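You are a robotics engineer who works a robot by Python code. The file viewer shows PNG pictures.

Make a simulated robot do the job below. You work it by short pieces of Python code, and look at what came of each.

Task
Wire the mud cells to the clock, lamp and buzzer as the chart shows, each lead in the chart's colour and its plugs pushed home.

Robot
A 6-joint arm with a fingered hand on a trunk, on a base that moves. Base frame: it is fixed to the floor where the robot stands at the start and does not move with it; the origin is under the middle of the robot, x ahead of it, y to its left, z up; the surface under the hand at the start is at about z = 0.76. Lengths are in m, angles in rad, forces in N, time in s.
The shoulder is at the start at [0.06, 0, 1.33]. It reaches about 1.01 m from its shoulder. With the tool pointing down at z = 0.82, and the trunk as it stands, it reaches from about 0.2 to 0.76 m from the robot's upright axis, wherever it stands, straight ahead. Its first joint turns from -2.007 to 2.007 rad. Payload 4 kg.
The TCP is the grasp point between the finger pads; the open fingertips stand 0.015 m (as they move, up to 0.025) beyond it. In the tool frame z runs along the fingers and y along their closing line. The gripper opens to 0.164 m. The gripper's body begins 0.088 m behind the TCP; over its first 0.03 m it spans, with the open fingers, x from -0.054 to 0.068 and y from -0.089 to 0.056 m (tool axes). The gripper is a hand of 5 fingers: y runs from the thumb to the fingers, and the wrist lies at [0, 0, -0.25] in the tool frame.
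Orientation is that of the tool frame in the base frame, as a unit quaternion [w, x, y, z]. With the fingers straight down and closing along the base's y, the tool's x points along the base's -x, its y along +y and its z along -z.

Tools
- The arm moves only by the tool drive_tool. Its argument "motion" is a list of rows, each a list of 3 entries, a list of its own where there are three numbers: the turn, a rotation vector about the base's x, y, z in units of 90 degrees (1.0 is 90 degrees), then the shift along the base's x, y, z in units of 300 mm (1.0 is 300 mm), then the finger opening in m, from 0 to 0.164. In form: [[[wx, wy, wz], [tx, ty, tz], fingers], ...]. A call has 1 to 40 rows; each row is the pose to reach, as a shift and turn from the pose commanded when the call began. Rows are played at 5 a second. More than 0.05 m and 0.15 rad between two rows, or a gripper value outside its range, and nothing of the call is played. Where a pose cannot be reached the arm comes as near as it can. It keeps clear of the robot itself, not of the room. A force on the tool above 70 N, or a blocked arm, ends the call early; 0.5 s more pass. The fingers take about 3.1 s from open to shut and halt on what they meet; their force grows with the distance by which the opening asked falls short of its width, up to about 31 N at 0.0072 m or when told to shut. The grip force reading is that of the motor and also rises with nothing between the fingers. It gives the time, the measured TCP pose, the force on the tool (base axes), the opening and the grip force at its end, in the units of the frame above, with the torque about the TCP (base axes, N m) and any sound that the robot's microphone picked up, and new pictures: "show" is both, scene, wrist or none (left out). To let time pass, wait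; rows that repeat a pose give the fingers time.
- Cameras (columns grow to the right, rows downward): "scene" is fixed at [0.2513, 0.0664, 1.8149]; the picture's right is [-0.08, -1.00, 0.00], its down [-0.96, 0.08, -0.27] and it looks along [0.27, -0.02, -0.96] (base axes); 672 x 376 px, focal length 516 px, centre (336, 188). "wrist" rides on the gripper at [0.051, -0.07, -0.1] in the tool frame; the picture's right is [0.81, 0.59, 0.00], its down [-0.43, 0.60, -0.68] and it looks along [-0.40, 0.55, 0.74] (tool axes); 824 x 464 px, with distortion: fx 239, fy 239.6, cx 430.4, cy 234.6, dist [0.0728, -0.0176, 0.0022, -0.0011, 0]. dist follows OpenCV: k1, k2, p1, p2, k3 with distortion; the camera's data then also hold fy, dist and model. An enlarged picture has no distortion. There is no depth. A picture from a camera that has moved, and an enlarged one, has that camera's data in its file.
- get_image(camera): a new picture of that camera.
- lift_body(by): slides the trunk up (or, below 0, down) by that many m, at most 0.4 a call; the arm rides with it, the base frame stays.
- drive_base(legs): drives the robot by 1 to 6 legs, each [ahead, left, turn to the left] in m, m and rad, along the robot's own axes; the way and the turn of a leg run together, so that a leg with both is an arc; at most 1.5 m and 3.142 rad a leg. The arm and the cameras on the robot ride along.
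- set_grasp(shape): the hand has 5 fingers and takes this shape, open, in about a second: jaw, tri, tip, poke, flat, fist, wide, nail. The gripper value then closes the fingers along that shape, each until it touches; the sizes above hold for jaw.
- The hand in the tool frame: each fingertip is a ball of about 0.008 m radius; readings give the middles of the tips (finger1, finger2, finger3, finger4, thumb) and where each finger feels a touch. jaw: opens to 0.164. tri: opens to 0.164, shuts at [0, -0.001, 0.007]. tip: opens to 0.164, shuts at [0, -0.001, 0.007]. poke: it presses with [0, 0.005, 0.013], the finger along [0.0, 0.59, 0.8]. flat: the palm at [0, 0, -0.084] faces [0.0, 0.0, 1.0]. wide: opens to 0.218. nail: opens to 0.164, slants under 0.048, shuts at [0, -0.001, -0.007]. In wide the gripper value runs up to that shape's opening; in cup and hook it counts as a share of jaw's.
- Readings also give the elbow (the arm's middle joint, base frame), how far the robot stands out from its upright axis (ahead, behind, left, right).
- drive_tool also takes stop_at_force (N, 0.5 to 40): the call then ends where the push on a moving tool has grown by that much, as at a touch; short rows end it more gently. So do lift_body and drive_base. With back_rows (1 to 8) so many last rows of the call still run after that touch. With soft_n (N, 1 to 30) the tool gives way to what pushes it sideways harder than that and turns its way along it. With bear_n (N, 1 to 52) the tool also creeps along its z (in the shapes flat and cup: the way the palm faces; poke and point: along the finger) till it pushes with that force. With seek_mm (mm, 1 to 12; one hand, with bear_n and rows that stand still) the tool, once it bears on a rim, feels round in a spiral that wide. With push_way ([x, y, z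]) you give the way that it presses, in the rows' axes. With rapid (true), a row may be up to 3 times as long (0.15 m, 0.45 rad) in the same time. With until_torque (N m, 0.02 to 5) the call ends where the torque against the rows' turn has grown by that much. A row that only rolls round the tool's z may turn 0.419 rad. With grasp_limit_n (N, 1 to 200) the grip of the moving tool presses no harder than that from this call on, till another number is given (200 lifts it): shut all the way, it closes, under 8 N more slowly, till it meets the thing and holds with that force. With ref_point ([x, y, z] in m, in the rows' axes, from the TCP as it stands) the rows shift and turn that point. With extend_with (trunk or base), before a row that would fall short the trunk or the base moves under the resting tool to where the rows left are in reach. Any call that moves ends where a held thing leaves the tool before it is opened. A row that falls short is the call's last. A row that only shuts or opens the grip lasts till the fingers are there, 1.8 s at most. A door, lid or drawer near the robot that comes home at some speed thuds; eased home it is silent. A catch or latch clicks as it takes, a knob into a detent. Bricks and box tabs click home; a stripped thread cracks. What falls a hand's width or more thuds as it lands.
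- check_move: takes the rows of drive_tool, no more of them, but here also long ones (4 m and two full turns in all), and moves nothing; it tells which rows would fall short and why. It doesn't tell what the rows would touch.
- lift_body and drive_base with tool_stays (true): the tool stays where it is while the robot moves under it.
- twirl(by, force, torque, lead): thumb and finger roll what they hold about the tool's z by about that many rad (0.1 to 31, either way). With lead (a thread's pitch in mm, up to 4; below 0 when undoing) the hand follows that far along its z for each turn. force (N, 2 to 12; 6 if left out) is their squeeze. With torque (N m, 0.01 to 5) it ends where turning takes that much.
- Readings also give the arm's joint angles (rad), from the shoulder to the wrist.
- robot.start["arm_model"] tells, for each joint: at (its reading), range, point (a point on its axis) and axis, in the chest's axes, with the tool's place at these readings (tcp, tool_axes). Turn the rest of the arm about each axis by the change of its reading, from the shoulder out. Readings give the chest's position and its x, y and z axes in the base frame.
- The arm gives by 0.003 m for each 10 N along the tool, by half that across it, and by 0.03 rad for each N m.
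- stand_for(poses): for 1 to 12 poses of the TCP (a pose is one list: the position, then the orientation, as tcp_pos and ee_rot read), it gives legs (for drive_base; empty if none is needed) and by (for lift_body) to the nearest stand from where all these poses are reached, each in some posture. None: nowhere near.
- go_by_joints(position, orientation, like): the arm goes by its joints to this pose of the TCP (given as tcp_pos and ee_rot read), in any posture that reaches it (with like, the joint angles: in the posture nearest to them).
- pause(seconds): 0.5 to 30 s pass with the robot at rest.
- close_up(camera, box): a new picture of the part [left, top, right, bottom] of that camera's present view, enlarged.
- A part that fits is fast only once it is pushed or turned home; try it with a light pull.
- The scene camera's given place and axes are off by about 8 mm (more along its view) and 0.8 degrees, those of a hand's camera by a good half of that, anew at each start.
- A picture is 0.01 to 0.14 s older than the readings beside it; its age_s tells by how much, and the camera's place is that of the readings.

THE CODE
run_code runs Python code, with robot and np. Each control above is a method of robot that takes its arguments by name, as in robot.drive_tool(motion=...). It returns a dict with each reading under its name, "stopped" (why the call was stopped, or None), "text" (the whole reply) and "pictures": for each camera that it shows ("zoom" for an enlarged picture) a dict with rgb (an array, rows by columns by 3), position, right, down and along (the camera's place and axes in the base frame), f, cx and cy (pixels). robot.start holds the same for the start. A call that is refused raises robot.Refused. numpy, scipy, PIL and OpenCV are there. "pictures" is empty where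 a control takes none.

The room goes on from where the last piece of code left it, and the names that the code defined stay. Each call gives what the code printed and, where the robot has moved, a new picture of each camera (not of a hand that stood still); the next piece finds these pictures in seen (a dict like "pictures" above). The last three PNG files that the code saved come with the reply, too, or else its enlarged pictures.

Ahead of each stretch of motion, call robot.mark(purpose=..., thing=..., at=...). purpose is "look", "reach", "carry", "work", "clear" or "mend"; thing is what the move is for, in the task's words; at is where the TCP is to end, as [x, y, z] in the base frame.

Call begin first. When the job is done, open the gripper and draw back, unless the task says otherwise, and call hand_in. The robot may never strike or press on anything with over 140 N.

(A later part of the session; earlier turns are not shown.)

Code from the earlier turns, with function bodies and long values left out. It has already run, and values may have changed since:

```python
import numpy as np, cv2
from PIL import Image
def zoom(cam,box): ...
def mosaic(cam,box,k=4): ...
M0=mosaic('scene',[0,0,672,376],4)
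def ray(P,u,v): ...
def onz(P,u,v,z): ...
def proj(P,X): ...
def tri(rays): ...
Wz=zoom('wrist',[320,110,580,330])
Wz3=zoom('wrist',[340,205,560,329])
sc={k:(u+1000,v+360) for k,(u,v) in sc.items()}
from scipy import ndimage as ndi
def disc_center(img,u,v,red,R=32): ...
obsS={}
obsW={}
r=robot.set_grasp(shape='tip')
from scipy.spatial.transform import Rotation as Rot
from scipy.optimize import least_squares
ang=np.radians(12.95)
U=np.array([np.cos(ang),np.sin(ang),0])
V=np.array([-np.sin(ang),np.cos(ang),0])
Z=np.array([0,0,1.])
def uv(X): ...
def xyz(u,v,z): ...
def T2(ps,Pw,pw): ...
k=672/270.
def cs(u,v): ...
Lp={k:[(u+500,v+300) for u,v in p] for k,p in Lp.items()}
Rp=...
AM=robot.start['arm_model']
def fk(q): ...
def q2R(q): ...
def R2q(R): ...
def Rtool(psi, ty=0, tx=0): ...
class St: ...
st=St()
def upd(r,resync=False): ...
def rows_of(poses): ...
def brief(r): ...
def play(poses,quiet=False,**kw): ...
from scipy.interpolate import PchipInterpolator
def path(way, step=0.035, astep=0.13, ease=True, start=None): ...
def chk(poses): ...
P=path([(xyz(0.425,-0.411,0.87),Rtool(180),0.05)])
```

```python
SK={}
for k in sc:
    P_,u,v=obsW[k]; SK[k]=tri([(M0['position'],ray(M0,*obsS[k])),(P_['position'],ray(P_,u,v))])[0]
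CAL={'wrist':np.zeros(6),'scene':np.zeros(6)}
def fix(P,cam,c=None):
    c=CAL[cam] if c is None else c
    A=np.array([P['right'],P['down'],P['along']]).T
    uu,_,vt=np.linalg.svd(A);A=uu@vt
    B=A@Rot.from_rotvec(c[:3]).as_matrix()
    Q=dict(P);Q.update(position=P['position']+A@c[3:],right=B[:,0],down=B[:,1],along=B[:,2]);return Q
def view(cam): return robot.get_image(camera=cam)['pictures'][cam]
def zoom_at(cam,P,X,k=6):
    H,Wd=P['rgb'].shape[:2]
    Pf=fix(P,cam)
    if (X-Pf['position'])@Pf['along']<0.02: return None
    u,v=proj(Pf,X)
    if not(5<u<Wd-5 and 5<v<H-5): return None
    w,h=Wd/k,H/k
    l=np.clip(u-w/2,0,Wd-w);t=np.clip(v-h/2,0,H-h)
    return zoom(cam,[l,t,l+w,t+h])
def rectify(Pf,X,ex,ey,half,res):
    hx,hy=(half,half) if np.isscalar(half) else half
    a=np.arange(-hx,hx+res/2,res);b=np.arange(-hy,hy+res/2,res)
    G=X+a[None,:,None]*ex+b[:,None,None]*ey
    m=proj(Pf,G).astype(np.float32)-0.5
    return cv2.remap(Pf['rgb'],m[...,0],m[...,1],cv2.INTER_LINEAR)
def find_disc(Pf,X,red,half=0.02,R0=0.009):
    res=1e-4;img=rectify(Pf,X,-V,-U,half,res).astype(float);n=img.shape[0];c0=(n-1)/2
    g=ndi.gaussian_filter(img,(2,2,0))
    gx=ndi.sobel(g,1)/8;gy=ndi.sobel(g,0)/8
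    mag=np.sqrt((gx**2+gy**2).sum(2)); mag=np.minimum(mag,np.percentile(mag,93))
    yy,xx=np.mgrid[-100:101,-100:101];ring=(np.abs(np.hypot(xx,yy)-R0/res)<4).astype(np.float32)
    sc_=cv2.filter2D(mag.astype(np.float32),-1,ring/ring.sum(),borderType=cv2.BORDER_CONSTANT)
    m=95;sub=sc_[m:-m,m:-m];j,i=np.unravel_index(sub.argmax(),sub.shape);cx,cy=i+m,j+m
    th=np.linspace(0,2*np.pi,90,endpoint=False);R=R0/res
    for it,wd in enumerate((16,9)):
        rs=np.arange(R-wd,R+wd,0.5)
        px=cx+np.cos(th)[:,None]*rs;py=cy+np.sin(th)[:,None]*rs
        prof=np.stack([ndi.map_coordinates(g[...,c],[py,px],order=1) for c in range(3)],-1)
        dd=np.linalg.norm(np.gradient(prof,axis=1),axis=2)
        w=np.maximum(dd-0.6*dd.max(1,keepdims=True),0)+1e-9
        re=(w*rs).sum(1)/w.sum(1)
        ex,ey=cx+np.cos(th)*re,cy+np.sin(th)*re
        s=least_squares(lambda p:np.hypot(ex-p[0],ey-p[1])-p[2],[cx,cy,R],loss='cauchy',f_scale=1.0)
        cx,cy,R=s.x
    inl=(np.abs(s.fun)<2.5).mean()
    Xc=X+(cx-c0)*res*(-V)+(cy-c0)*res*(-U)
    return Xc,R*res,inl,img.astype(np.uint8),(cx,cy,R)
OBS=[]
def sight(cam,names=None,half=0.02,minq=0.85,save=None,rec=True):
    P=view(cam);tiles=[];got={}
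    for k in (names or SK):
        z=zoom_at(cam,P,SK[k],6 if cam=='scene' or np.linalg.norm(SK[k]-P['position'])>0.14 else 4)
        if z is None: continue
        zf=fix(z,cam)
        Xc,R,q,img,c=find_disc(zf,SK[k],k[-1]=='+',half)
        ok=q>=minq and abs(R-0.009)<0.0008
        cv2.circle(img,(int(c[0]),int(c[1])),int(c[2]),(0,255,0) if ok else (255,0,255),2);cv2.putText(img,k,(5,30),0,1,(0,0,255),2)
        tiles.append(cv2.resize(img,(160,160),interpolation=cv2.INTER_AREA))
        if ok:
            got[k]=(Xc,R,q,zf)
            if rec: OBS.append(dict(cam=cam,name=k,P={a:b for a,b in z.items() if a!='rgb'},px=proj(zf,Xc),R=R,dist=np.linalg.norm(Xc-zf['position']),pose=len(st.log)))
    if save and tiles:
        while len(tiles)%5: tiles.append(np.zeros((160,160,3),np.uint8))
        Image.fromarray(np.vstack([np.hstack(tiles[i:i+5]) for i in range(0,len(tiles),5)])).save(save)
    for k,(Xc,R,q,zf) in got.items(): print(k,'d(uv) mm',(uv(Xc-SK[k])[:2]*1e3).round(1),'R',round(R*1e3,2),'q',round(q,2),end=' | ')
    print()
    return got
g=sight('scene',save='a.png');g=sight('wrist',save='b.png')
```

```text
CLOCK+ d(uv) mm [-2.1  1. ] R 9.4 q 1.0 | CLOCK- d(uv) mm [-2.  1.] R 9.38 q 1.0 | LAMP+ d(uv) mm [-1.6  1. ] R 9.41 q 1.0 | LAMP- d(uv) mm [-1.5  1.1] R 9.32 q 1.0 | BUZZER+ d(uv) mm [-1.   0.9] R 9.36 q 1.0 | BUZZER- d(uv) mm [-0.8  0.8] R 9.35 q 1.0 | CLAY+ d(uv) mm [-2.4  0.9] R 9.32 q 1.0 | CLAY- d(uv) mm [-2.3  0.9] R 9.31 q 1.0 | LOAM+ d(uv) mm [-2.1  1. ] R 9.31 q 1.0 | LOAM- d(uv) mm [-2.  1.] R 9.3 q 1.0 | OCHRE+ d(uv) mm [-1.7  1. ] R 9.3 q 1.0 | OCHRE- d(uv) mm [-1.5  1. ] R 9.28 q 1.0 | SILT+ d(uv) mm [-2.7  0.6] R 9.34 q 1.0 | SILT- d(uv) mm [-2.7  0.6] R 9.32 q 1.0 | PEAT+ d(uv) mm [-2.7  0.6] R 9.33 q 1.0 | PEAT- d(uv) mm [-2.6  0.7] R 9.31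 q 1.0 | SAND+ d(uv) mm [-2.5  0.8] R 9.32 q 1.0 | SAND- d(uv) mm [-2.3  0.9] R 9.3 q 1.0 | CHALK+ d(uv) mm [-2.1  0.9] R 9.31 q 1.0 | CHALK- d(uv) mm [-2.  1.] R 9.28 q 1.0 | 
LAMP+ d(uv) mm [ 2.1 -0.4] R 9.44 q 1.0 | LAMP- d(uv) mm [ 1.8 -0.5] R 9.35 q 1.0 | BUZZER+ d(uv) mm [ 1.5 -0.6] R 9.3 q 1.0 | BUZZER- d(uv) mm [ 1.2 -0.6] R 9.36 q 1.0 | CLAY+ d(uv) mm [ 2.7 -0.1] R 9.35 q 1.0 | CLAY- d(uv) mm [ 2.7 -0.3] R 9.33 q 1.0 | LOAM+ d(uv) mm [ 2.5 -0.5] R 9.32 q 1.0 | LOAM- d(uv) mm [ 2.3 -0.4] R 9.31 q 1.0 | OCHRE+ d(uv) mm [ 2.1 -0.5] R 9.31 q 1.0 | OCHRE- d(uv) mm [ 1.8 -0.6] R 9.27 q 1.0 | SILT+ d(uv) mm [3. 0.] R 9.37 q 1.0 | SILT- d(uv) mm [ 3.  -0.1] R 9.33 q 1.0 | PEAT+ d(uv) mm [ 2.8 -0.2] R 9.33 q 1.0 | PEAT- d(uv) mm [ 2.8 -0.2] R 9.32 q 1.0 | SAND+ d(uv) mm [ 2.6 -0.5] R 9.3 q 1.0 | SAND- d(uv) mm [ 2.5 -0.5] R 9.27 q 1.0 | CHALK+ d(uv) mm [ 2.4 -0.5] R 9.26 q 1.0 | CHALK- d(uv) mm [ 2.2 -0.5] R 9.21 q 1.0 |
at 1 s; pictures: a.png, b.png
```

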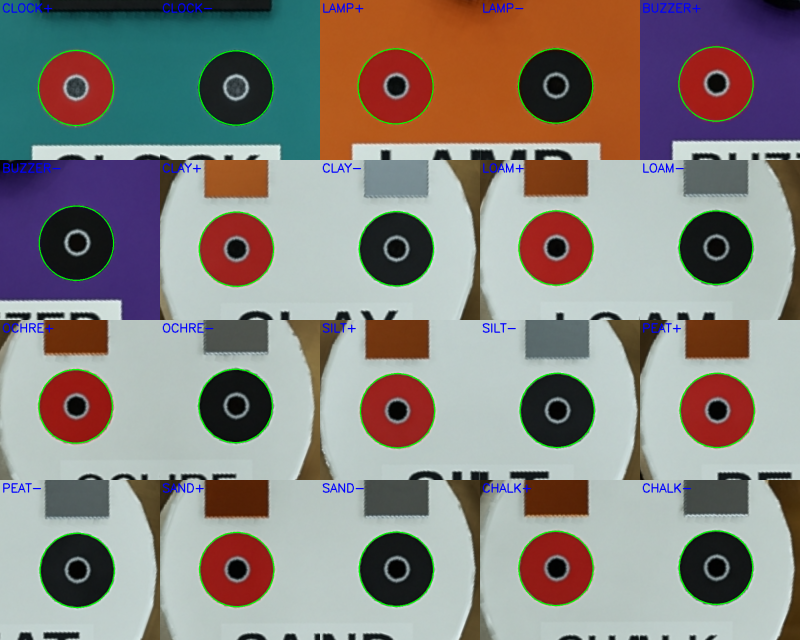

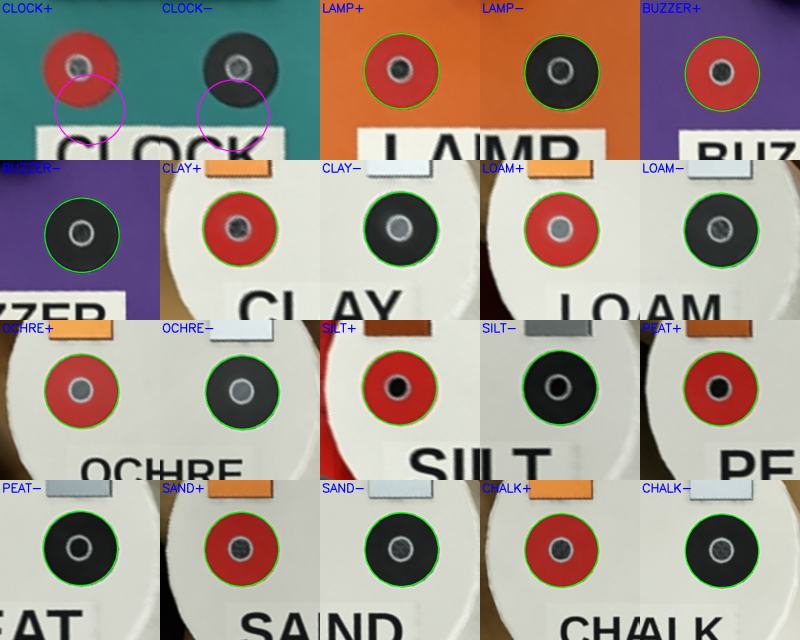

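```python
find_disc.__defaults__=(0.02,0.0093)
robot.mark(purpose='reach',thing='black lead, near plug',at=xyz(0.427,-0.411,0.775).tolist())
r=play(path([(xyz(0.415,-0.405,0.90),Rtool(180),0.05)]))
g=sight('wrist',save='b.png')
z=zoom('scene',[440,90,672,260]);Image.fromarray(z['rgb']).save('a.png')
```

```text
t 3.5 uvz [ 0.4166 -0.4027  0.9027] err mm [1.1 2.6 2.7] deg [ 0.24 -0.09  0.14] F [0.0, 0.8, -0.3] T [-0.04, 0.01, 0.01] gap 0.0542 grip 5.5 stopped None
  q [0.606, 0.965, 0.0, 1.714, 0.01, 0.461, -2.414] chest [0.0009, -0.001, 1.3299]
   fingertips: [[0.1125, -0.036, -0.0102], [0.0177, 0.0237, 0.0049], [-0.0168, 0.0222, 0.0048], [-0.1119, -0.0363, -0.0104], [0.0005, -0.0333, 0.0048]]
   joints allow a turn about the tool's z of: [5.411, -0.524]
CLOCK+ d(uv) mm [ 1.  -6.4] R 9.45 q 0.87 | CLOCK- d(uv) mm [ 0.7 -6.5] R 9.39 q 0.92 | BUZZER+ d(uv) mm [-2.1 -7. ] R 9.16 q 1.0 | BUZZER- d(uv) mm [-2.7 -6.6] R 9.19 q 1.0 | CLAY+ d(uv) mm [ 1.7 -6.1] R 9.35 q 0.97 | CLAY- d(uv) mm [ 1.4 -6.5] R 9.31 q 0.99 | LOAM+ d(uv) mm [ 1.1 -6.7] R 9.29 q 1.0 | LOAM- d(uv) mm [ 0.9 -6.7] R 9.25 q 1.0 |
at 4 s; pictures: scene, wrist, b.png, a.png
```

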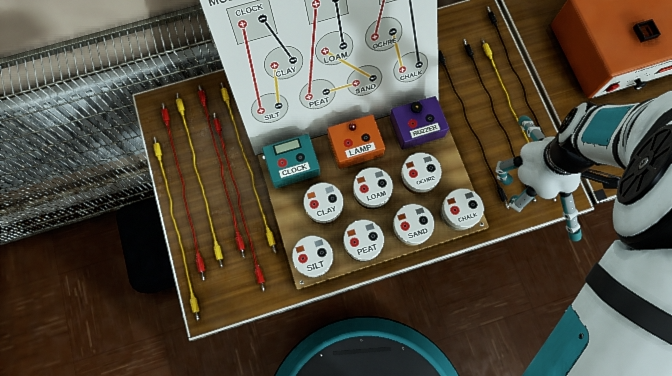

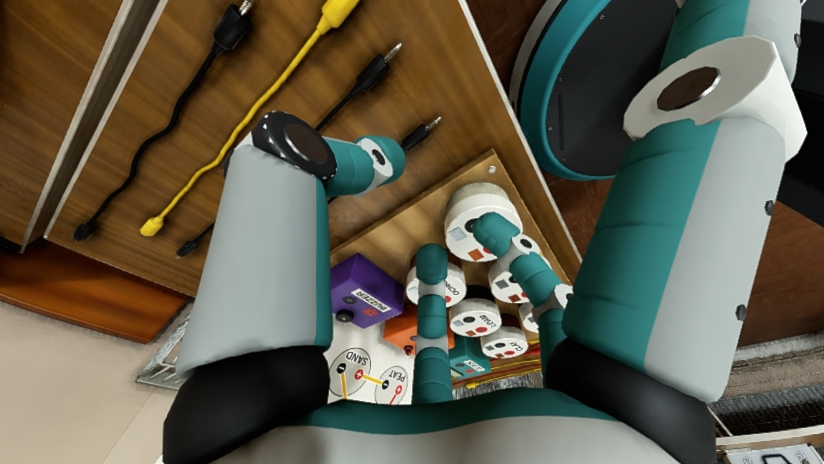

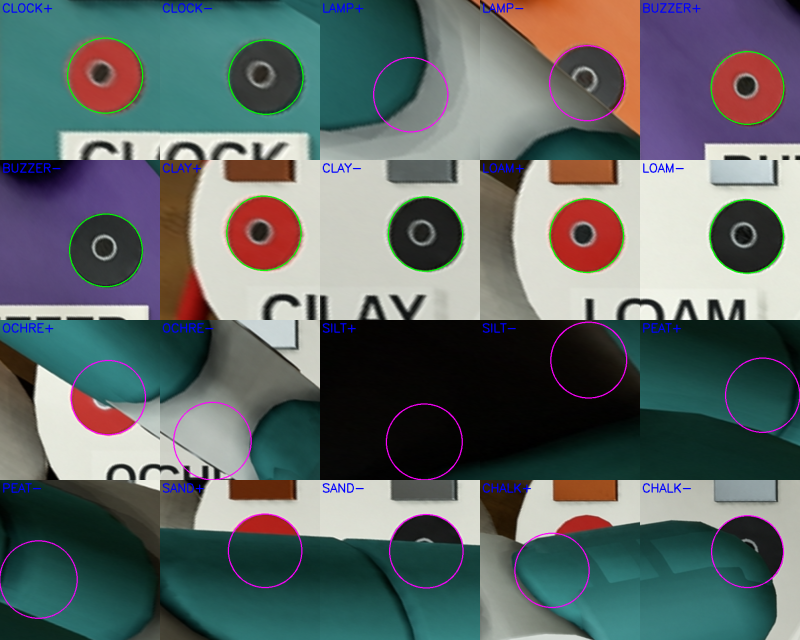

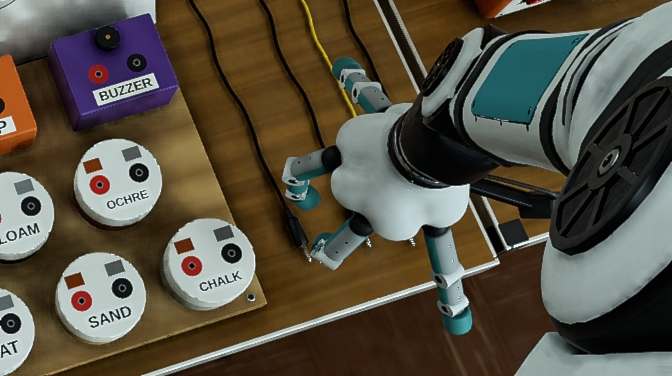

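```python
names=list(SK)
def bundle(verbose=True,sp=0.0004,sr=0.001):
    poses=sorted({o['pose'] for o in OBS if o['cam']=='wrist'})
    groups={}
    for o in OBS: groups.setdefault((o['cam'],o['pose']),[]).append(o)
    def unpack(x):
        X={k:np.r_[x[14+2*i:16+2*i],x[12]+(x[13] if k[:-1] in('CLOCK','LAMP','BUZZER') else 0)] for i,k in enumerate(names)}
        return x[:6],x[6:12],X,x[54:].reshape(-1,6)
    def res(x,det=False):
        cw,cs_,X,pp=unpack(x);out=[];D=[]
        for (cam,ps),L in groups.items():
            c=cw+pp[poses.index(ps)] if cam=='wrist' else cs_
            F=fix(L[0]['P'],cam,c)
            for o in L:
                Fo=dict(F,f=o['P']['f'],cx=o['P']['cx'],cy=o['P']['cy'])
                e=(proj(Fo,X[o['name']])-o['px'])/o['P']['f']*o['dist']
                out+=list(e/(0.00012+0.0003*o['dist']*(cam=='wrist')));D.append((cam,ps,o['name'],e*1e3))
        if det: return D
        out+=list(cw/np.array([.005]*3+[.003]*3))+list(cs_/np.array([.009]*3+[.006,.006,.012]))+list((pp/np.array([sr]*3+[sp]*3)).ravel())+[x[13]/0.001]
        return np.array(out)
    x0=np.r_[CAL['wrist'],CAL['scene'],SK['LOAM+'][2],0,np.concatenate([SK[k][:2] for k in names]),np.zeros(6*len(poses))]
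    s=least_squares(res,x0,x_scale=0.001,loss='soft_l1',f_scale=2.0)
    cw,cs_,X,pp=unpack(s.x);CAL['wrist']=cw;CAL['scene']=cs_;SK.update(X)
    C=np.linalg.inv(s.jac.T@s.jac);sd=np.sqrt(np.diag(C))
    if verbose:
        print('wrist',np.degrees(cw[:3]),cw[3:]*1e3,'sd',np.degrees(sd[:3]),sd[3:6]*1e3)
        print('scene',np.degrees(cs_[:3]),cs_[3:]*1e3)
        print('z',s.x[12:14],'sd',sd[12:16],'cost',s.cost,len(s.fun))
        print('pose offs',(pp*1e3).round(1)[-6:])
        for k in ('CLOCK+','BUZZER-','LOAM-','SILT+','CHALK-'): print(k,uv(SK[k]))
    return res(s.x,True)
rr=robot.get_image(camera='wrist');print(rr['text']);print(rr.keys())
D=bundle()
print(np.abs(np.array([d[3] for d in D])).max(0))
Wp=rr['pictures']['wrist']
zz=zoom('wrist',[360,95,497,172]);Image.fromarray(zz['rgb']).save('a.png')
z2=zoom('wrist',[330,20,467,97]);Image.fromarray(z2['rgb']).save('b.png')
z3=zoom('wrist',[330,110,530,310]);Image.fromarray(z3['rgb']).save('c.png')
```

```text
taken
dict_keys(['stopped', 'text', 'taken', 'pictures'])
wrist [ 0.3282 -0.0095  0.1127] [-1.1361  1.2367  1.0174] sd [0.0956 0.1738 0.1803] [2.3728 2.6972 2.7271]
scene [ 0.195  -0.1724  0.113 ] [-0.2226 -2.3226  4.2615]
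z [0.821  0.0001] sd [0.0033 0.0003 0.0026 0.0029] cost 3.087957945405364 117
pose offs [[ 0.2 -0.5  0.2 -0.2 -0.  -0.2]
 [-0.   0.5 -0.1  0.1  0.   0.2]]
CLOCK+ [0.6187 0.0124 0.8211]
BUZZER- [ 0.6195 -0.3065  0.8211]
LOAM- [ 0.5168 -0.1663  0.821 ]
SILT+ [0.42  0.028 0.821]
CHALK- [ 0.4209 -0.3228  0.821 ]
[0.1214 0.0902]
at 4 s; pictures: a.png, b.png, c.png
```

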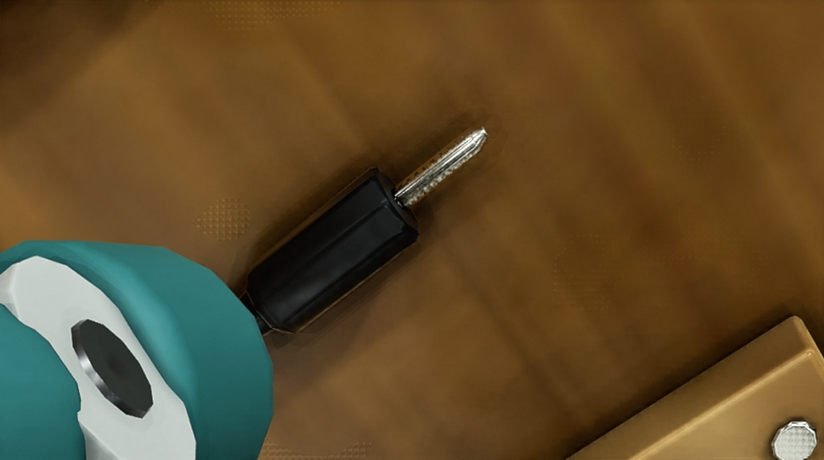

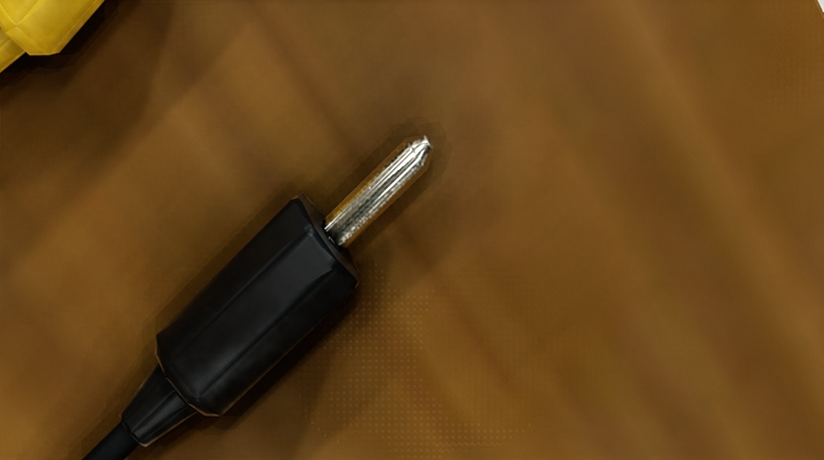

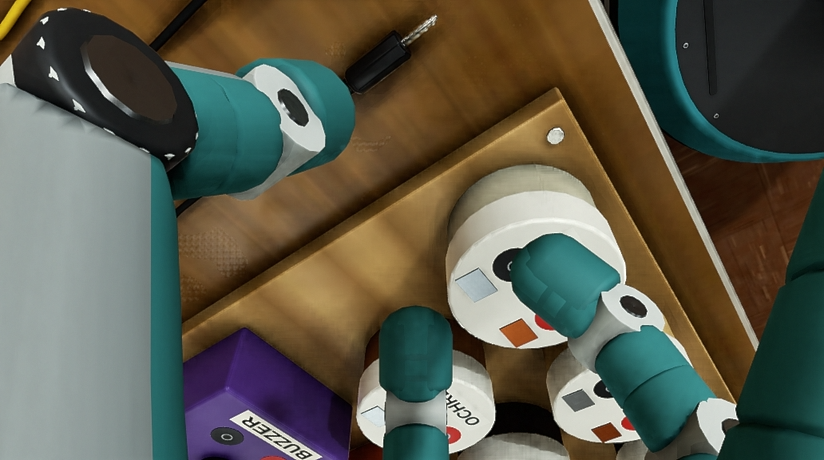

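```python
def T3(*obs):
    X,e=tri([(fix(P,c)['position'],ray(fix(P,c),*px)) for P,c,px in obs]);return X,np.round(e,4)
for n,o in dict(K1=[(M0,'scene',(2034.5,832.5)),(zz,'wrist',(486,128))],K2=[(M0,'scene',(2142.5,806.5)),(z2,'wrist',(427,138))],
  K1face=[(M0,'scene',(2020,802)),(zz,'wrist',(402,199))],
  boardtop=[(M0,'scene',(1955,908)),(zz,'wrist',(815,360))],screw=[(M0,'scene',(1927,897)),(zz,'wrist',(794,439))]).items():
    X,e=T3(*o);print(n,uv(X),e)
zf=fix(zz,'wrist');z2f=fix(z2,'wrist')
for zc in (0.765,0.767,0.770): print(zc,uv(onz(zf,486,128,zc)),uv(onz(zf,262,322,zc)))
X,e=T3((M0,'scene',(1955,908)),(zz,'wrist',(815,360)))
for dz in (0,0.008,0.010,0.012,0.014): print(dz,proj(zf,X-dz*Z))
# width of the body
X,_=T3((M0,'scene',(2142.5,806.5)),(z2,'wrist',(427,138)))
for a,b in [((298,196),(357,279)),((157,337),(219,413)),((330,222),(349,241))]:
    Xc=onz(z2f,(a[0]+b[0])/2,(a[1]+b[1])/2,X[2]);print(np.hypot(a[0]-b[0],a[1]-b[1])/z2['f']*((Xc-z2f['position'])@z2f['along']),uv(Xc))
Mf=fix(M0,'scene')
img=rectify(Mf,xyz(0.43,-0.45,0.767),-V,-U,0.07,2e-4);Image.fromarray(img).save('a.png')
img=rectify(zf,xyz(0.42,-0.41,0.767),-V,-U,0.04,1e-4);Image.fromarray(img).save('b.png')
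```

```text
K1 [ 0.3998 -0.4099  0.7637] [0.0005 0.0005]
K2 [ 0.3959 -0.4698  0.7624] [0.0004 0.0004]
K1face [ 0.4169 -0.409   0.7636] [0.0009 0.0009]
boardtop [ 0.3744 -0.3516  0.7741] [0. 0.]
screw [ 0.3839 -0.3404  0.7734] [0.0003 0.0003]
0.765 [ 0.3991 -0.4103  0.765 ] [ 0.4465 -0.4071  0.765 ]
0.767 [ 0.3988 -0.4108  0.767 ] [ 0.4458 -0.4077  0.767 ]
0.77 [ 0.3984 -0.4116  0.77  ] [ 0.4448 -0.4085  0.77  ]
0 [814.8992 360.0765]
0.008 [805.4042 339.2693]
0.01 [803.102  334.2243]
0.012 [800.8274 329.2397]
0.014 [798.5798 324.3144]
0.013571071184161496 [ 0.4131 -0.4696  0.7624]
0.013786428461966498 [ 0.44   -0.4694  0.7624]
0.0035728164663157255 [ 0.4114 -0.4691  0.7624]
at 4 s; pictures: a.png, b.png
```

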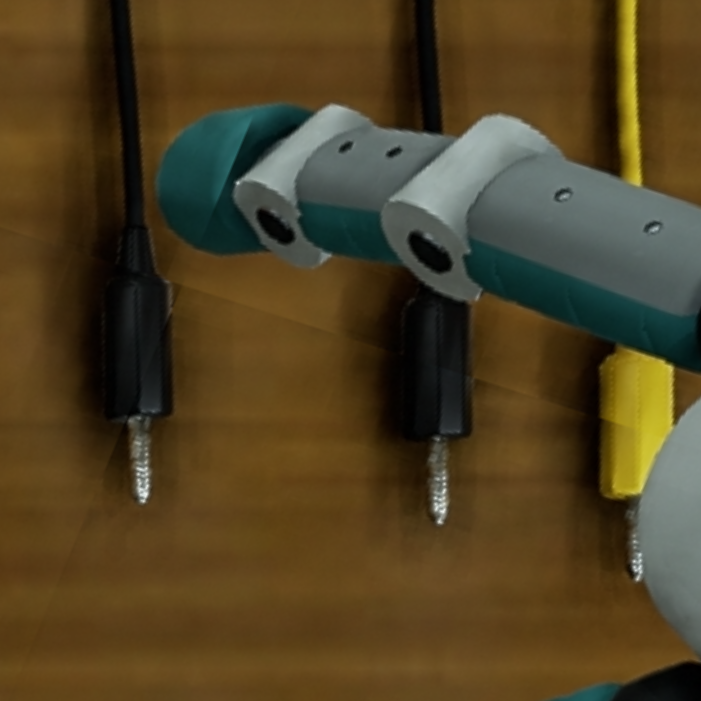

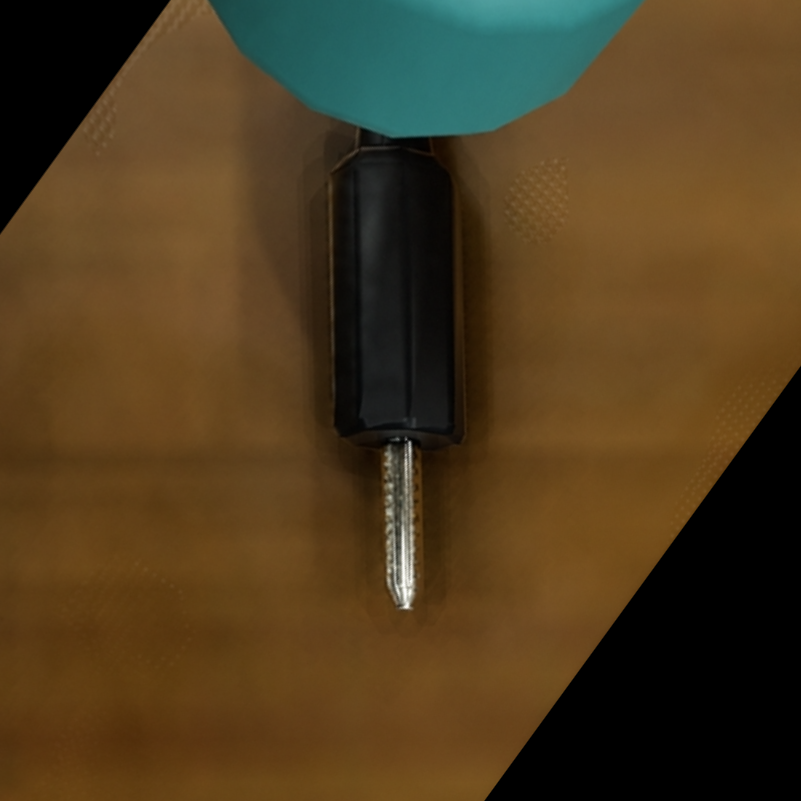

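```python
def dirv(psi): a=np.radians(psi); return np.cos(a)*U+np.sin(a)*V
Rg=Rtool(183.9); G=xyz(0.4335,-0.408,0)+0.002*Rg[:,1]
r=play(path([(G+Z*0.83,Rg,0.036),(G+Z*0.792,Rg,0.032)]))
zz=zoom('wrist',[340,150,520,300]);Image.fromarray(zz['rgb']).save('a.png')
zf=fix(zz,'wrist')
def top(Pf,X,half=0.05,res=1.25e-4,marks=()):
    img=rectify(Pf,X,-V,-U,half,res).copy();c=img.shape[0]/2
    for m in marks:
        d=m-X;cv2.drawMarker(img,(int(c-d@V/res),int(c-d@U/res)),(0,255,0),cv2.MARKER_CROSS,16,1)
    return img
Image.fromarray(top(zf,xyz(0.4335,-0.408,0.765),marks=[xyz(0.4335,-0.408,0.765),xyz(0.3995,-0.4103,0.765)])).save('b.png')
g=sight('wrist',['CHALK-','CHALK+','BUZZER-','OCHRE-'])
```

```text
t 5.0 uvz [ 0.4331 -0.4049  0.793 ] err mm [-0.5  1.1  1. ] deg [ 0.13 -0.1  -0.05] F [-0.2, 0.3, 0.0] T [0.02, -0.01, -0.02] gap 0.0339 grip 0.1 stopped None
  q [0.585, 1.255, 0.0, 1.487, 0.005, 0.398, -2.452] chest [0.0012, -0.001, 1.3299]
   fingertips: [[0.1095, -0.0363, -0.0069], [0.0123, 0.017, 0.0059], [-0.0124, 0.0165, 0.0046], [-0.1099, -0.0362, -0.0079], [-0.0003, -0.0212, 0.0051]]
   joints allow a turn about the tool's z of: [5.411, -0.524]
at 5 s; pictures: scene, wrist, a.png, b.png
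```

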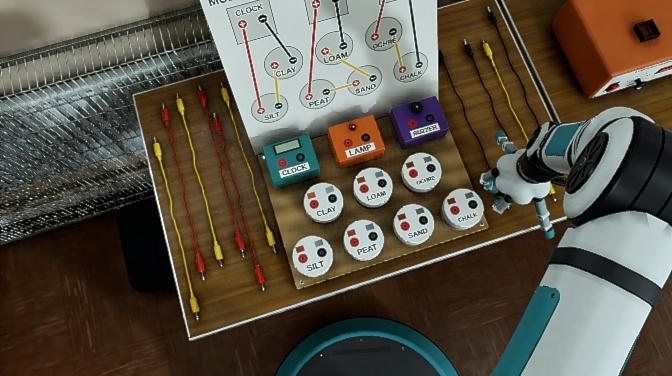

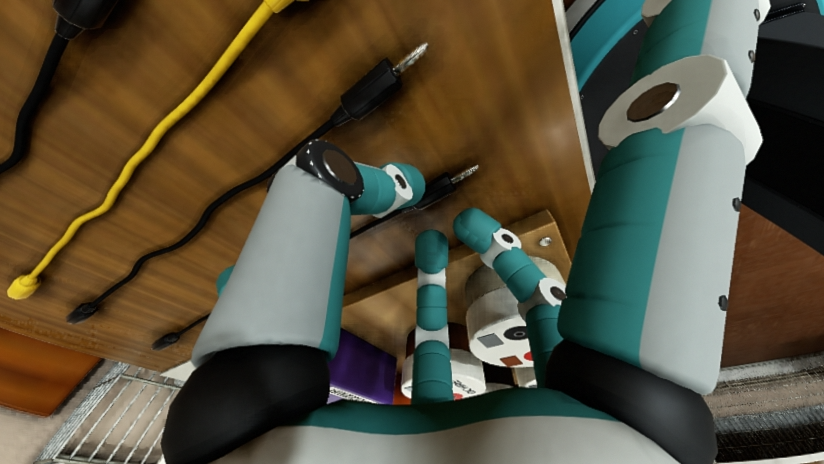

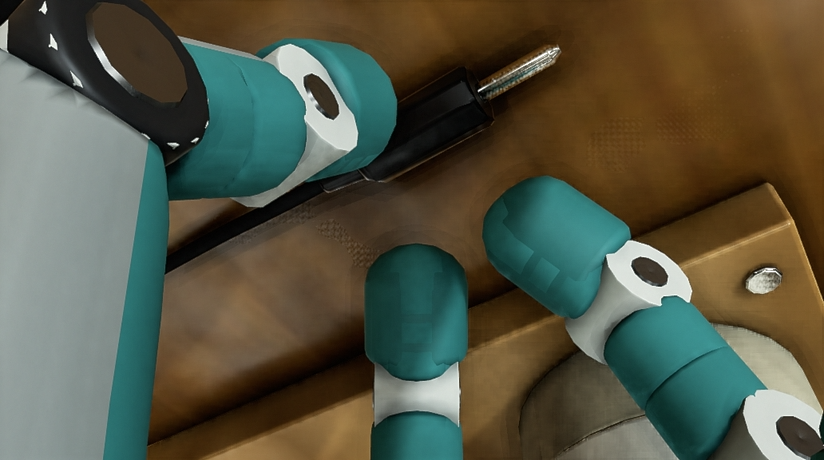

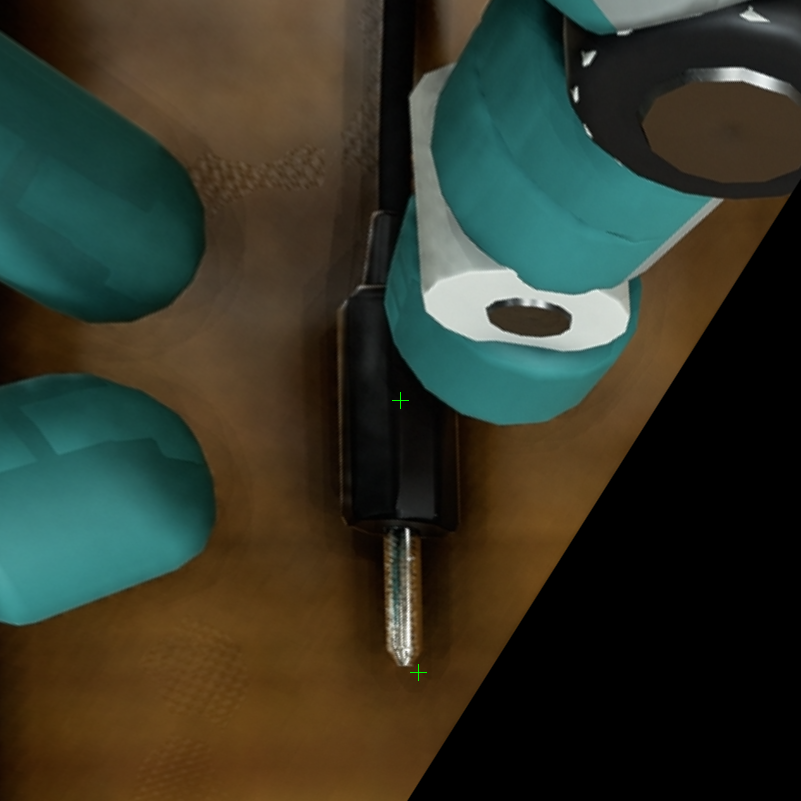

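```python
Rg=Rtool(182); G=xyz(0.4338,-0.4082,0)+0.002*Rg[:,1]
r=play([(G+Z*z,Rg,0.032) for z in (0.785,0.780,0.778,0.776,0.7745,0.773,0.7715,0.770,0.7685,0.767)],stop_at_force=2.5)
zz=zoom('wrist',[350,170,520,300]);Image.fromarray(zz['rgb']).save('a.png')
```

```text
t 7.2 uvz [ 0.4352 -0.4048  0.7756] err mm [0. 0. 0.] deg [0. 0. 0.] F [-1.4, 0.1, -0.7] T [0.02, 0.03, 0.0] gap 0.0321 grip 0.1 stopped stopped in row 8: the force on the tool changed by as much as was asked; the commanded pose now lies on the row's line, as far along as the tool got
  q [0.583, 1.302, 0.0, 1.447, 0.003, 0.393, -2.423] chest [0.0012, -0.001, 1.3299]
   fingertips: [[0.1109, -0.0361, -0.0094], [0.0142, 0.019, 0.0074], [-0.0136, 0.0193, 0.0054], [-0.1108, -0.0353, -0.009], [-0.0001, -0.0236, 0.007]]
   touch: [-, [0.0138, 0.0171, 0.0162], -, -, -]
   joints allow a turn about the tool's z of: [5.411, -0.524]
   stopped in row 8: the force on the tool changed by as much as was asked; the commanded pose now lies on the row's line, as far along as the tool got
at 7 s; pictures: scene, wrist, a.png
```

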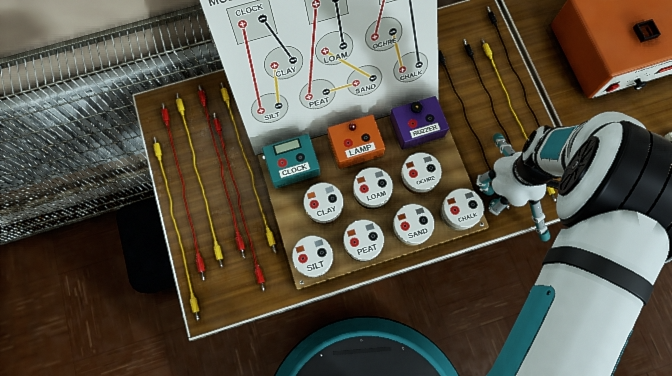

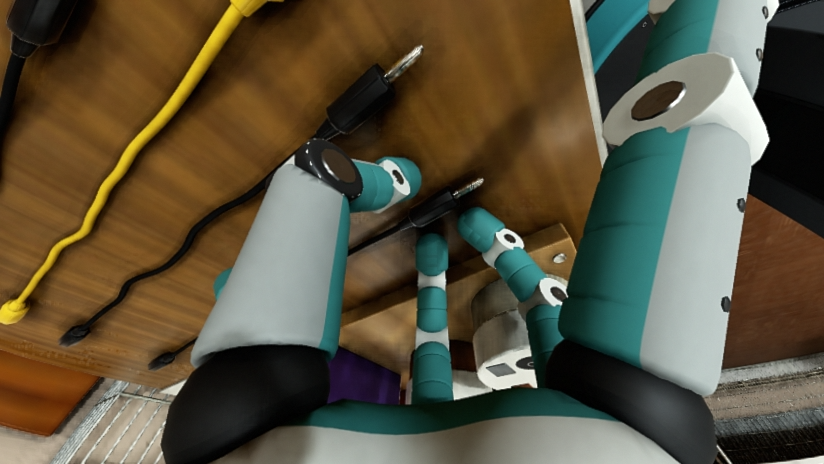

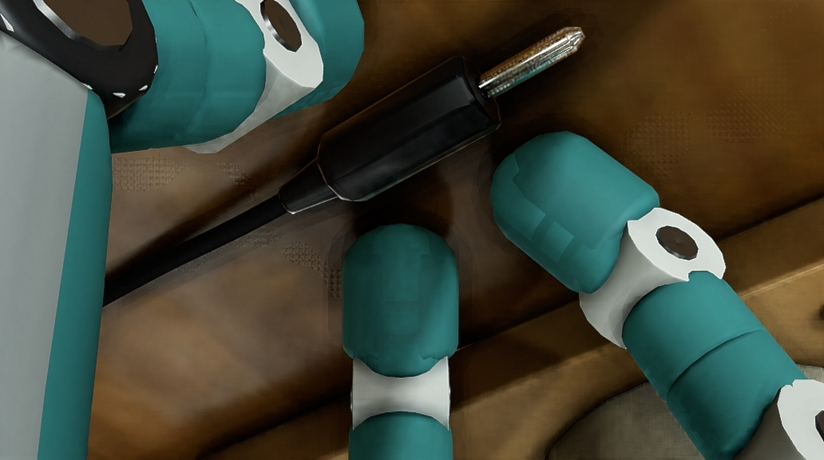

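```python
import re
def play(poses,quiet=False,**kw):
    while len(poses):
        ch,poses=poses[:40],poses[40:]
        p0,R0=st.p.copy(),st.R.copy()
        r=robot.drive_tool(motion=rows_of(ch),**kw)
        st.p,st.R,st.g=np.array(ch[-1][0]),ch[-1][1],ch[-1][2]
        upd(r,resync='bear_n' in kw or 'soft_n' in kw)
        if r['stopped']:
            if 'bear_n' not in kw:
                pts=[(p0,R0)]+[(c[0],c[1]) for c in ch];best=None
                m=re.search(r'row (\d+)',r['stopped']);n=int(m.group(1)) if m else len(ch)
                for (a,Ra),(b,Rb) in list(zip(pts[:-1],pts[1:]))[:n]:
                    d=b-a;t=np.clip((st.mp-a)@d/(d@d+1e-12),0,1);e=np.linalg.norm(a+t*d-st.mp)
                    if best is None or e<=best[0]: best=(e,a+t*d,Rot.from_rotvec(t*Rot.from_matrix(Rb@Ra.T).as_rotvec()).as_matrix()@Ra)
                st.p,st.R=best[1],best[2]
            break
    if not quiet: brief(r)
    return r
st.p=np.r_[G[:2],0.7750];st.R=Rg
G2=st.p-0.001*U
r=play([(G2,Rg,0.022),(G2,Rg,0.0),(G2,Rg,0.0)],grasp_limit_n=6)
zz=zoom('wrist',[350,170,520,300]);Image.fromarray(zz['rgb']).save('a.png')
```

```text
t 8.8 uvz [ 0.4334 -0.4056  0.7765] err mm [0.5 0.7 1.5] deg [0.   0.   0.22] F [0.0, 0.6, 0.2] T [0.0, -0.02, 0.0] gap 0.0098 grip 5.9 stopped None
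  q [0.583, 1.3, 0.0, 1.45, 0.003, 0.389, -2.424] chest [0.0011, -0.001, 1.3299]
   mean force: [-0.07, 0.35, 2.2]
   fingertips: [[0.1046, -0.0328, -0.0042], [0.0067, 0.0104, 0.0078], [-0.0072, 0.0115, 0.0067], [-0.1049, -0.0352, -0.0044], [0.0003, -0.0125, 0.0075]]
   touch: [-, [0.0062, 0.005, 0.0074], [-0.0056, 0.0049, 0.0078], -, [0.0002, -0.0079, 0.0079]]
   joints allow a turn about the tool's z of: [5.411, -0.524]
at 9 s; pictures: scene, wrist, a.png
```

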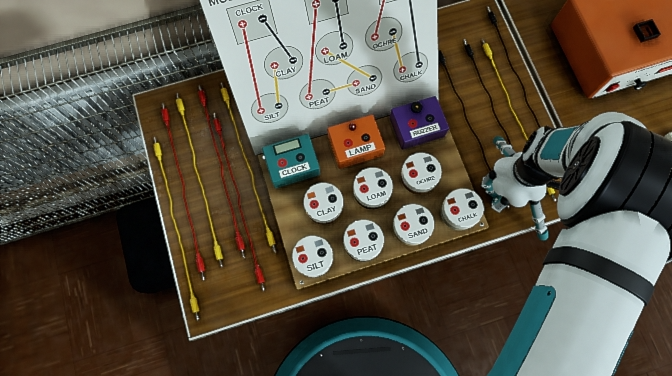

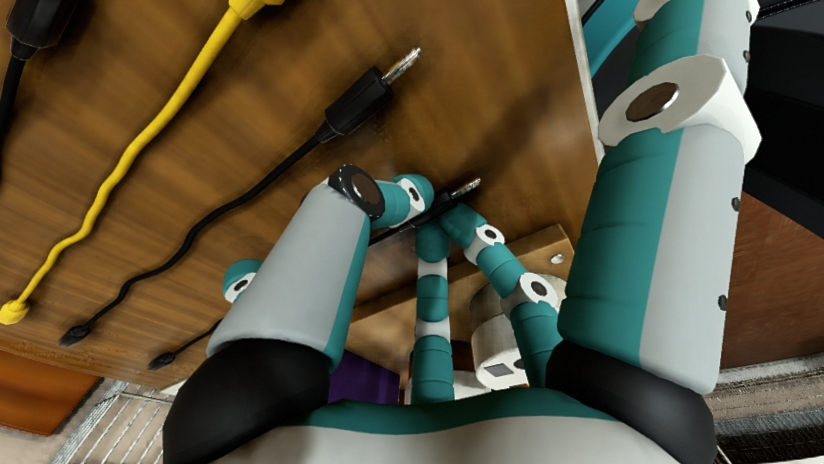

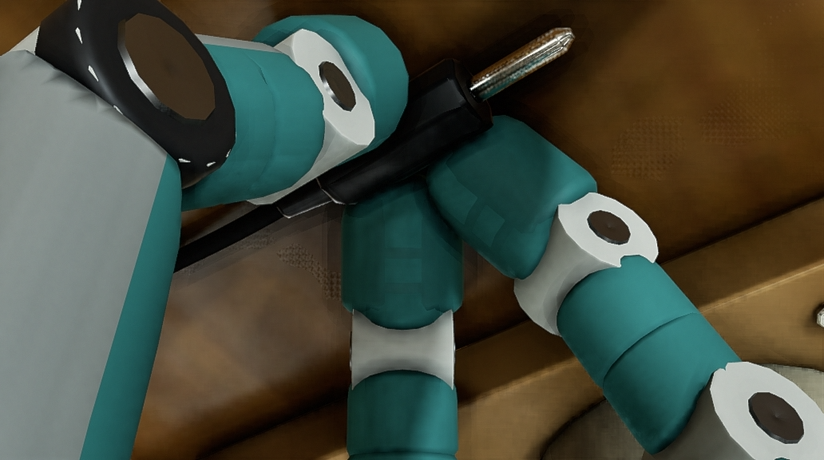

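```python
robot.mark(purpose='carry',thing='black lead, first plug',at=xyz(0.33,-0.412,0.90).tolist())
r=play(path([(xyz(0.432,-0.406,0.80),Rg,0.0),(xyz(0.40,-0.408,0.86),Rtool(170),0.0),(xyz(0.33,-0.412,0.90),Rtool(145),0.0)],step=0.025))
zz=zoom('wrist',[300,130,560,300]);Image.fromarray(zz['rgb']).save('a.png')
z=zoom('scene',[420,20,672,260]);Image.fromarray(z['rgb']).save('b.png')
```

```text
t 11.1 uvz [ 0.331  -0.4113  0.9004] err mm [0.9 0.9 0.4] deg [-0.13 -0.09 -0.1 ] F [-0.8, 0.7, -0.7] T [-0.03, -0.02, 0.02] gap 0.0097 grip 5.7 stopped None
  q [0.747, 0.908, 0.0, 1.876, -0.002, 0.356, -1.93] chest [0.0005, -0.0012, 1.3299]
   fingertips: [[0.0923, -0.03, 0.0033], [0.0067, 0.0104, 0.0078], [-0.0066, 0.0103, 0.007], [-0.0927, -0.0303, 0.004], [0.0003, -0.0125, 0.0075]]
   touch: [-, [0.0076, 0.0053, 0.0067], [-0.0074, 0.0055, 0.0081], -, [-0.0001, -0.0075, 0.0078]]
   joints allow a turn about the tool's z of: [4.887, -1.047]
at 12 s; pictures: scene, wrist, a.png, b.png
```

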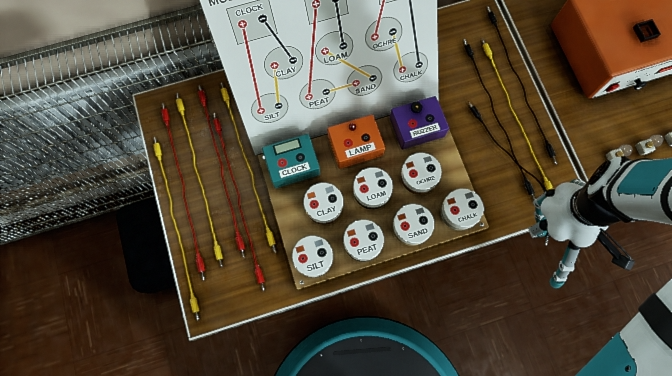

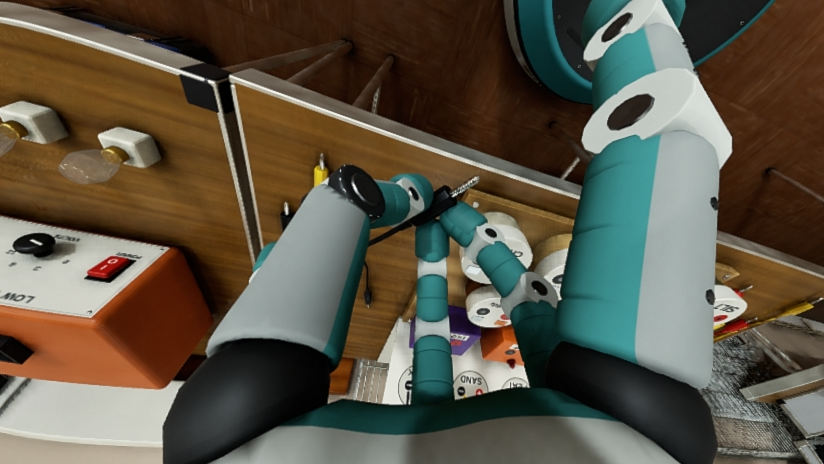

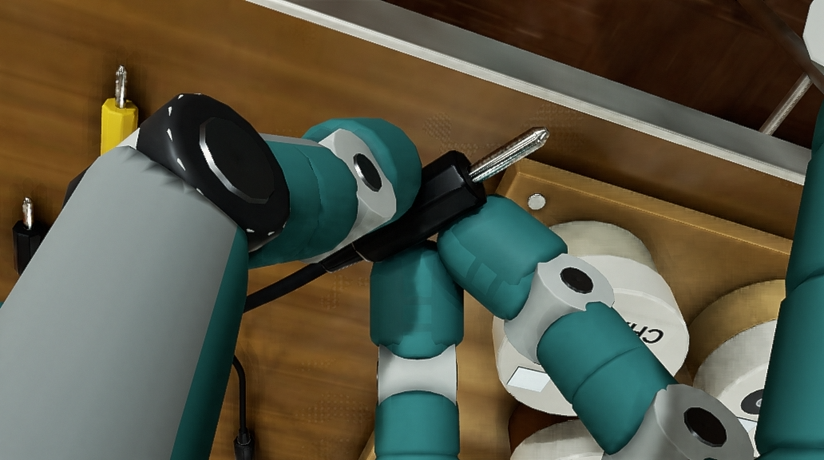

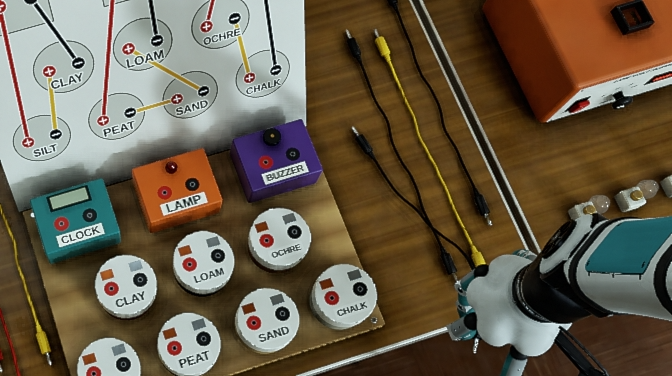

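```python
r=robot.pause(seconds=0.5);upd(r);brief(r)
Sf=fix(z,'scene')
print(uv(onz(Sf,353,127,0.766)),uv(onz(Sf,371,154,0.766)))
g=sight('wrist',save='b.png');D=bundle()
```

```text
t 13.5 uvz [ 0.331  -0.4113  0.9007] err mm [0.9 0.9 0.7] deg [-0.11  0.02  0.15] F [-0.2, 0.3, -0.2] T [-0.01, -0.03, -0.02] gap 0.0099 grip 5.8 stopped None
  q [0.747, 0.908, 0.0, 1.876, -0.003, 0.358, -1.93] chest [0.0006, -0.0012, 1.3299]
   mean force: [0.31, -0.32, -0.39]
   fingertips: [[0.0893, -0.0288, 0.0058], [0.0081, 0.0096, 0.0066], [-0.0086, 0.0097, 0.006], [-0.0888, -0.0289, 0.0049], [0.0001, -0.0145, 0.0071]]
   touch: [-, [0.0076, 0.0035, 0.0069], [-0.0071, 0.0042, 0.0067], -, [-0.0004, -0.0082, 0.0084]]
[ 0.6525 -0.4194  0.766 ] [ 0.6064 -0.4281  0.766 ]
LAMP- d(uv) mm [3.8 4.6] R 9.6 q 1.0 | OCHRE- d(uv) mm [2.4 3.6] R 9.57 q 1.0 | SILT+ d(uv) mm [2.1 6.7] R 9.6 q 0.96 | 
wrist [ 0.2945 -0.0288  0.0607] [-3.2827  3.4986  3.0117] sd [0.0833 0.1615 0.1736] [1.4616 2.6405 2.7062]
scene [ 0.203  -0.2349  0.1032] [ 0.6316 -5.3655  7.4603]
z [0.8226 0.0002] sd [0.0037 0.0002 0.0021 0.0022] cost 5.976134469895613 129
pose offs [[ 0.1 -0.1  0.5  0.   0.1 -0. ]
 [-0.6  0.5 -0.2  0.1  0.2 -0.1]
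 [ 0.8 -0.4 -0.2 -0.2 -0.3  0.1]]
CLOCK+ [0.6211 0.0115 0.8228]
BUZZER- [ 0.6219 -0.306   0.8228]
LOAM- [ 0.5197 -0.1665  0.8226]
SILT+ [0.4232 0.0269 0.8226]
CHALK- [ 0.4241 -0.3224  0.8226]
at 14 s; pictures: scene, wrist, b.png
```

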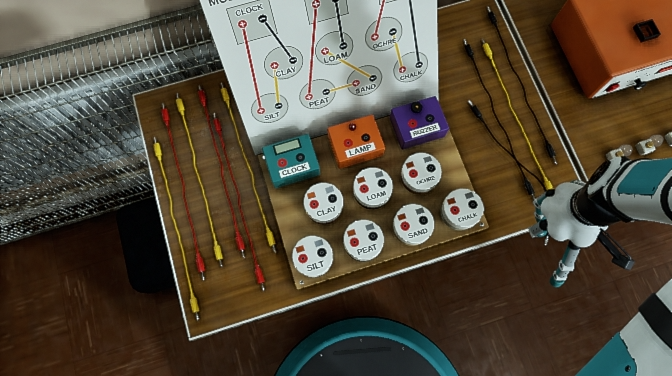

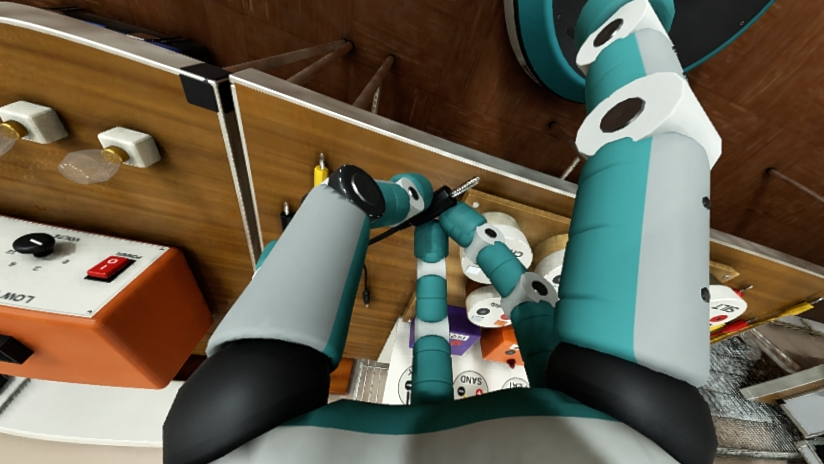

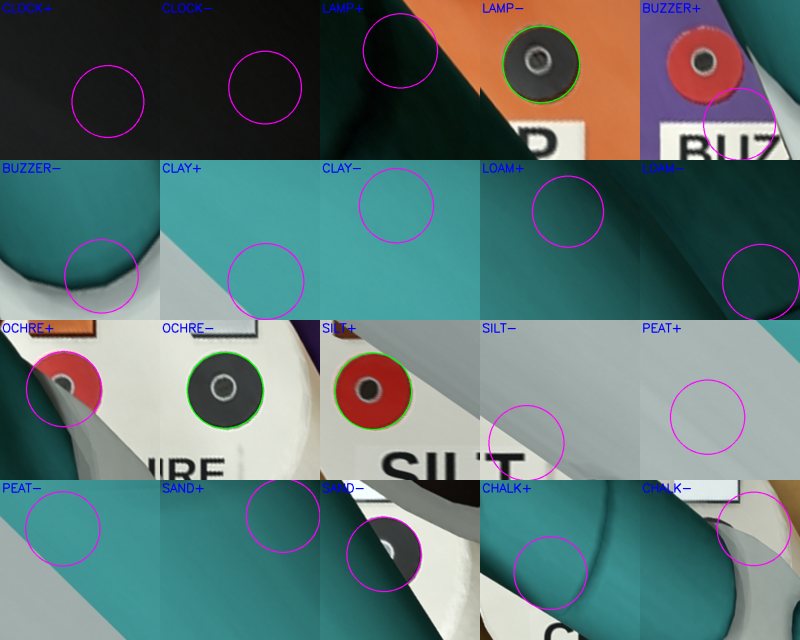

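```python
CP=np.array([0,-0.002,0.008])
def at_pinch(C,R): return C-R@CP
Rp=Rtool(95,25)
Cpre=xyz(0.603,-0.395,0.850)
robot.mark(purpose='carry',thing='black lead, first plug',at=at_pinch(Cpre,Rp).tolist())
P=path([(xyz(0.275,-0.375,0.905),Rtool(140),0.0),(xyz(0.36,-0.38,0.93),Rtool(120),0.0),(xyz(0.53,-0.40,0.90),Rtool(100,15),0.0),(at_pinch(Cpre,Rp),Rp,0.0)],step=0.03)
chk(P)
r=play(P)
g=sight('wrist',save='b.png');D=bundle()
z=zoom('scene',[400,40,652,260]);Image.fromarray(z['rgb']).save('c.png')
zz=zoom('wrist',[330,130,560,300]);Image.fromarray(zz['rgb']).save('a.png')
```

```text
every row is in reach
fingertips at the last pose, as now bent (base frame): [[0.625, -0.179, 0.816], [0.684, -0.238, 0.849], [0.69, -0.251, 0.856], [0.675, -0.333, 0.891], [0.665, -0.252, 0.852]]
t 16.9 uvz [ 0.5564 -0.3975  0.8891] err mm [-0.1  1.5  0.6] deg [0.16 0.4  0.08] F [0.4, 0.1, 0.0] T [0.04, 0.03, 0.01] gap 0.0002 grip 1.9 stopped stopped in row 15: the held thing left the tool; the commanded pose is now the measured one
  q [0.335, 1.107, 0.0, 1.487, -0.627, 0.415, -0.141] chest [0.0015, -0.0011, 1.3295]
   fingertips: [[0.1103, -0.0359, -0.0085], [0.0059, 0.0064, 0.0092], [-0.007, 0.0079, 0.0069], [-0.1102, -0.0355, -0.0088], [0.0005, -0.0072, 0.0058]]
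   joints allow a turn about the tool's z of: [3.142, -2.793]
   stopped in row 15: the held thing left the tool; the commanded pose is now the measured one
LAMP- d(uv) mm [10.5 10.5] R 9.25 q 1.0 | OCHRE+ d(uv) mm [10.5 10.5] R 9.25 q 1.0 | 
wrist [ 0.0956  0.4484 -0.5686] [-11.604   -0.9914  11.9391] sd [0.0732 0.1803 0.1748] [0.8278 2.6598 2.0214]
scene [ 0.1168 -0.7481 -0.6285] [ 5.1692 -8.4164  6.2313]
z [0.8117 0.0004] sd [0.0033 0.0002 0.0023 0.0021] cost 37.06906851262205 139
pose offs [[-0.3  0.8  0.5  0.2  0.2 -1. ]
 [ 0.4 -0.7 -0.3 -0.5 -0.  -0. ]
 [ 0.1 -0.2  0.6  0.7  0.4  0.8]
 [-0.2  0.4 -1.3 -0.5 -0.9  0.2]]
CLOCK+ [0.6268 0.0171 0.8122]
BUZZER- [ 0.6317 -0.304   0.8122]
LOAM- [ 0.5265 -0.1646  0.8117]
SILT+ [0.4261 0.0298 0.8117]
CHALK- [ 0.432  -0.3235  0.8117]
at 17 s; pictures: scene, wrist, b.png, c.png, a.png
```

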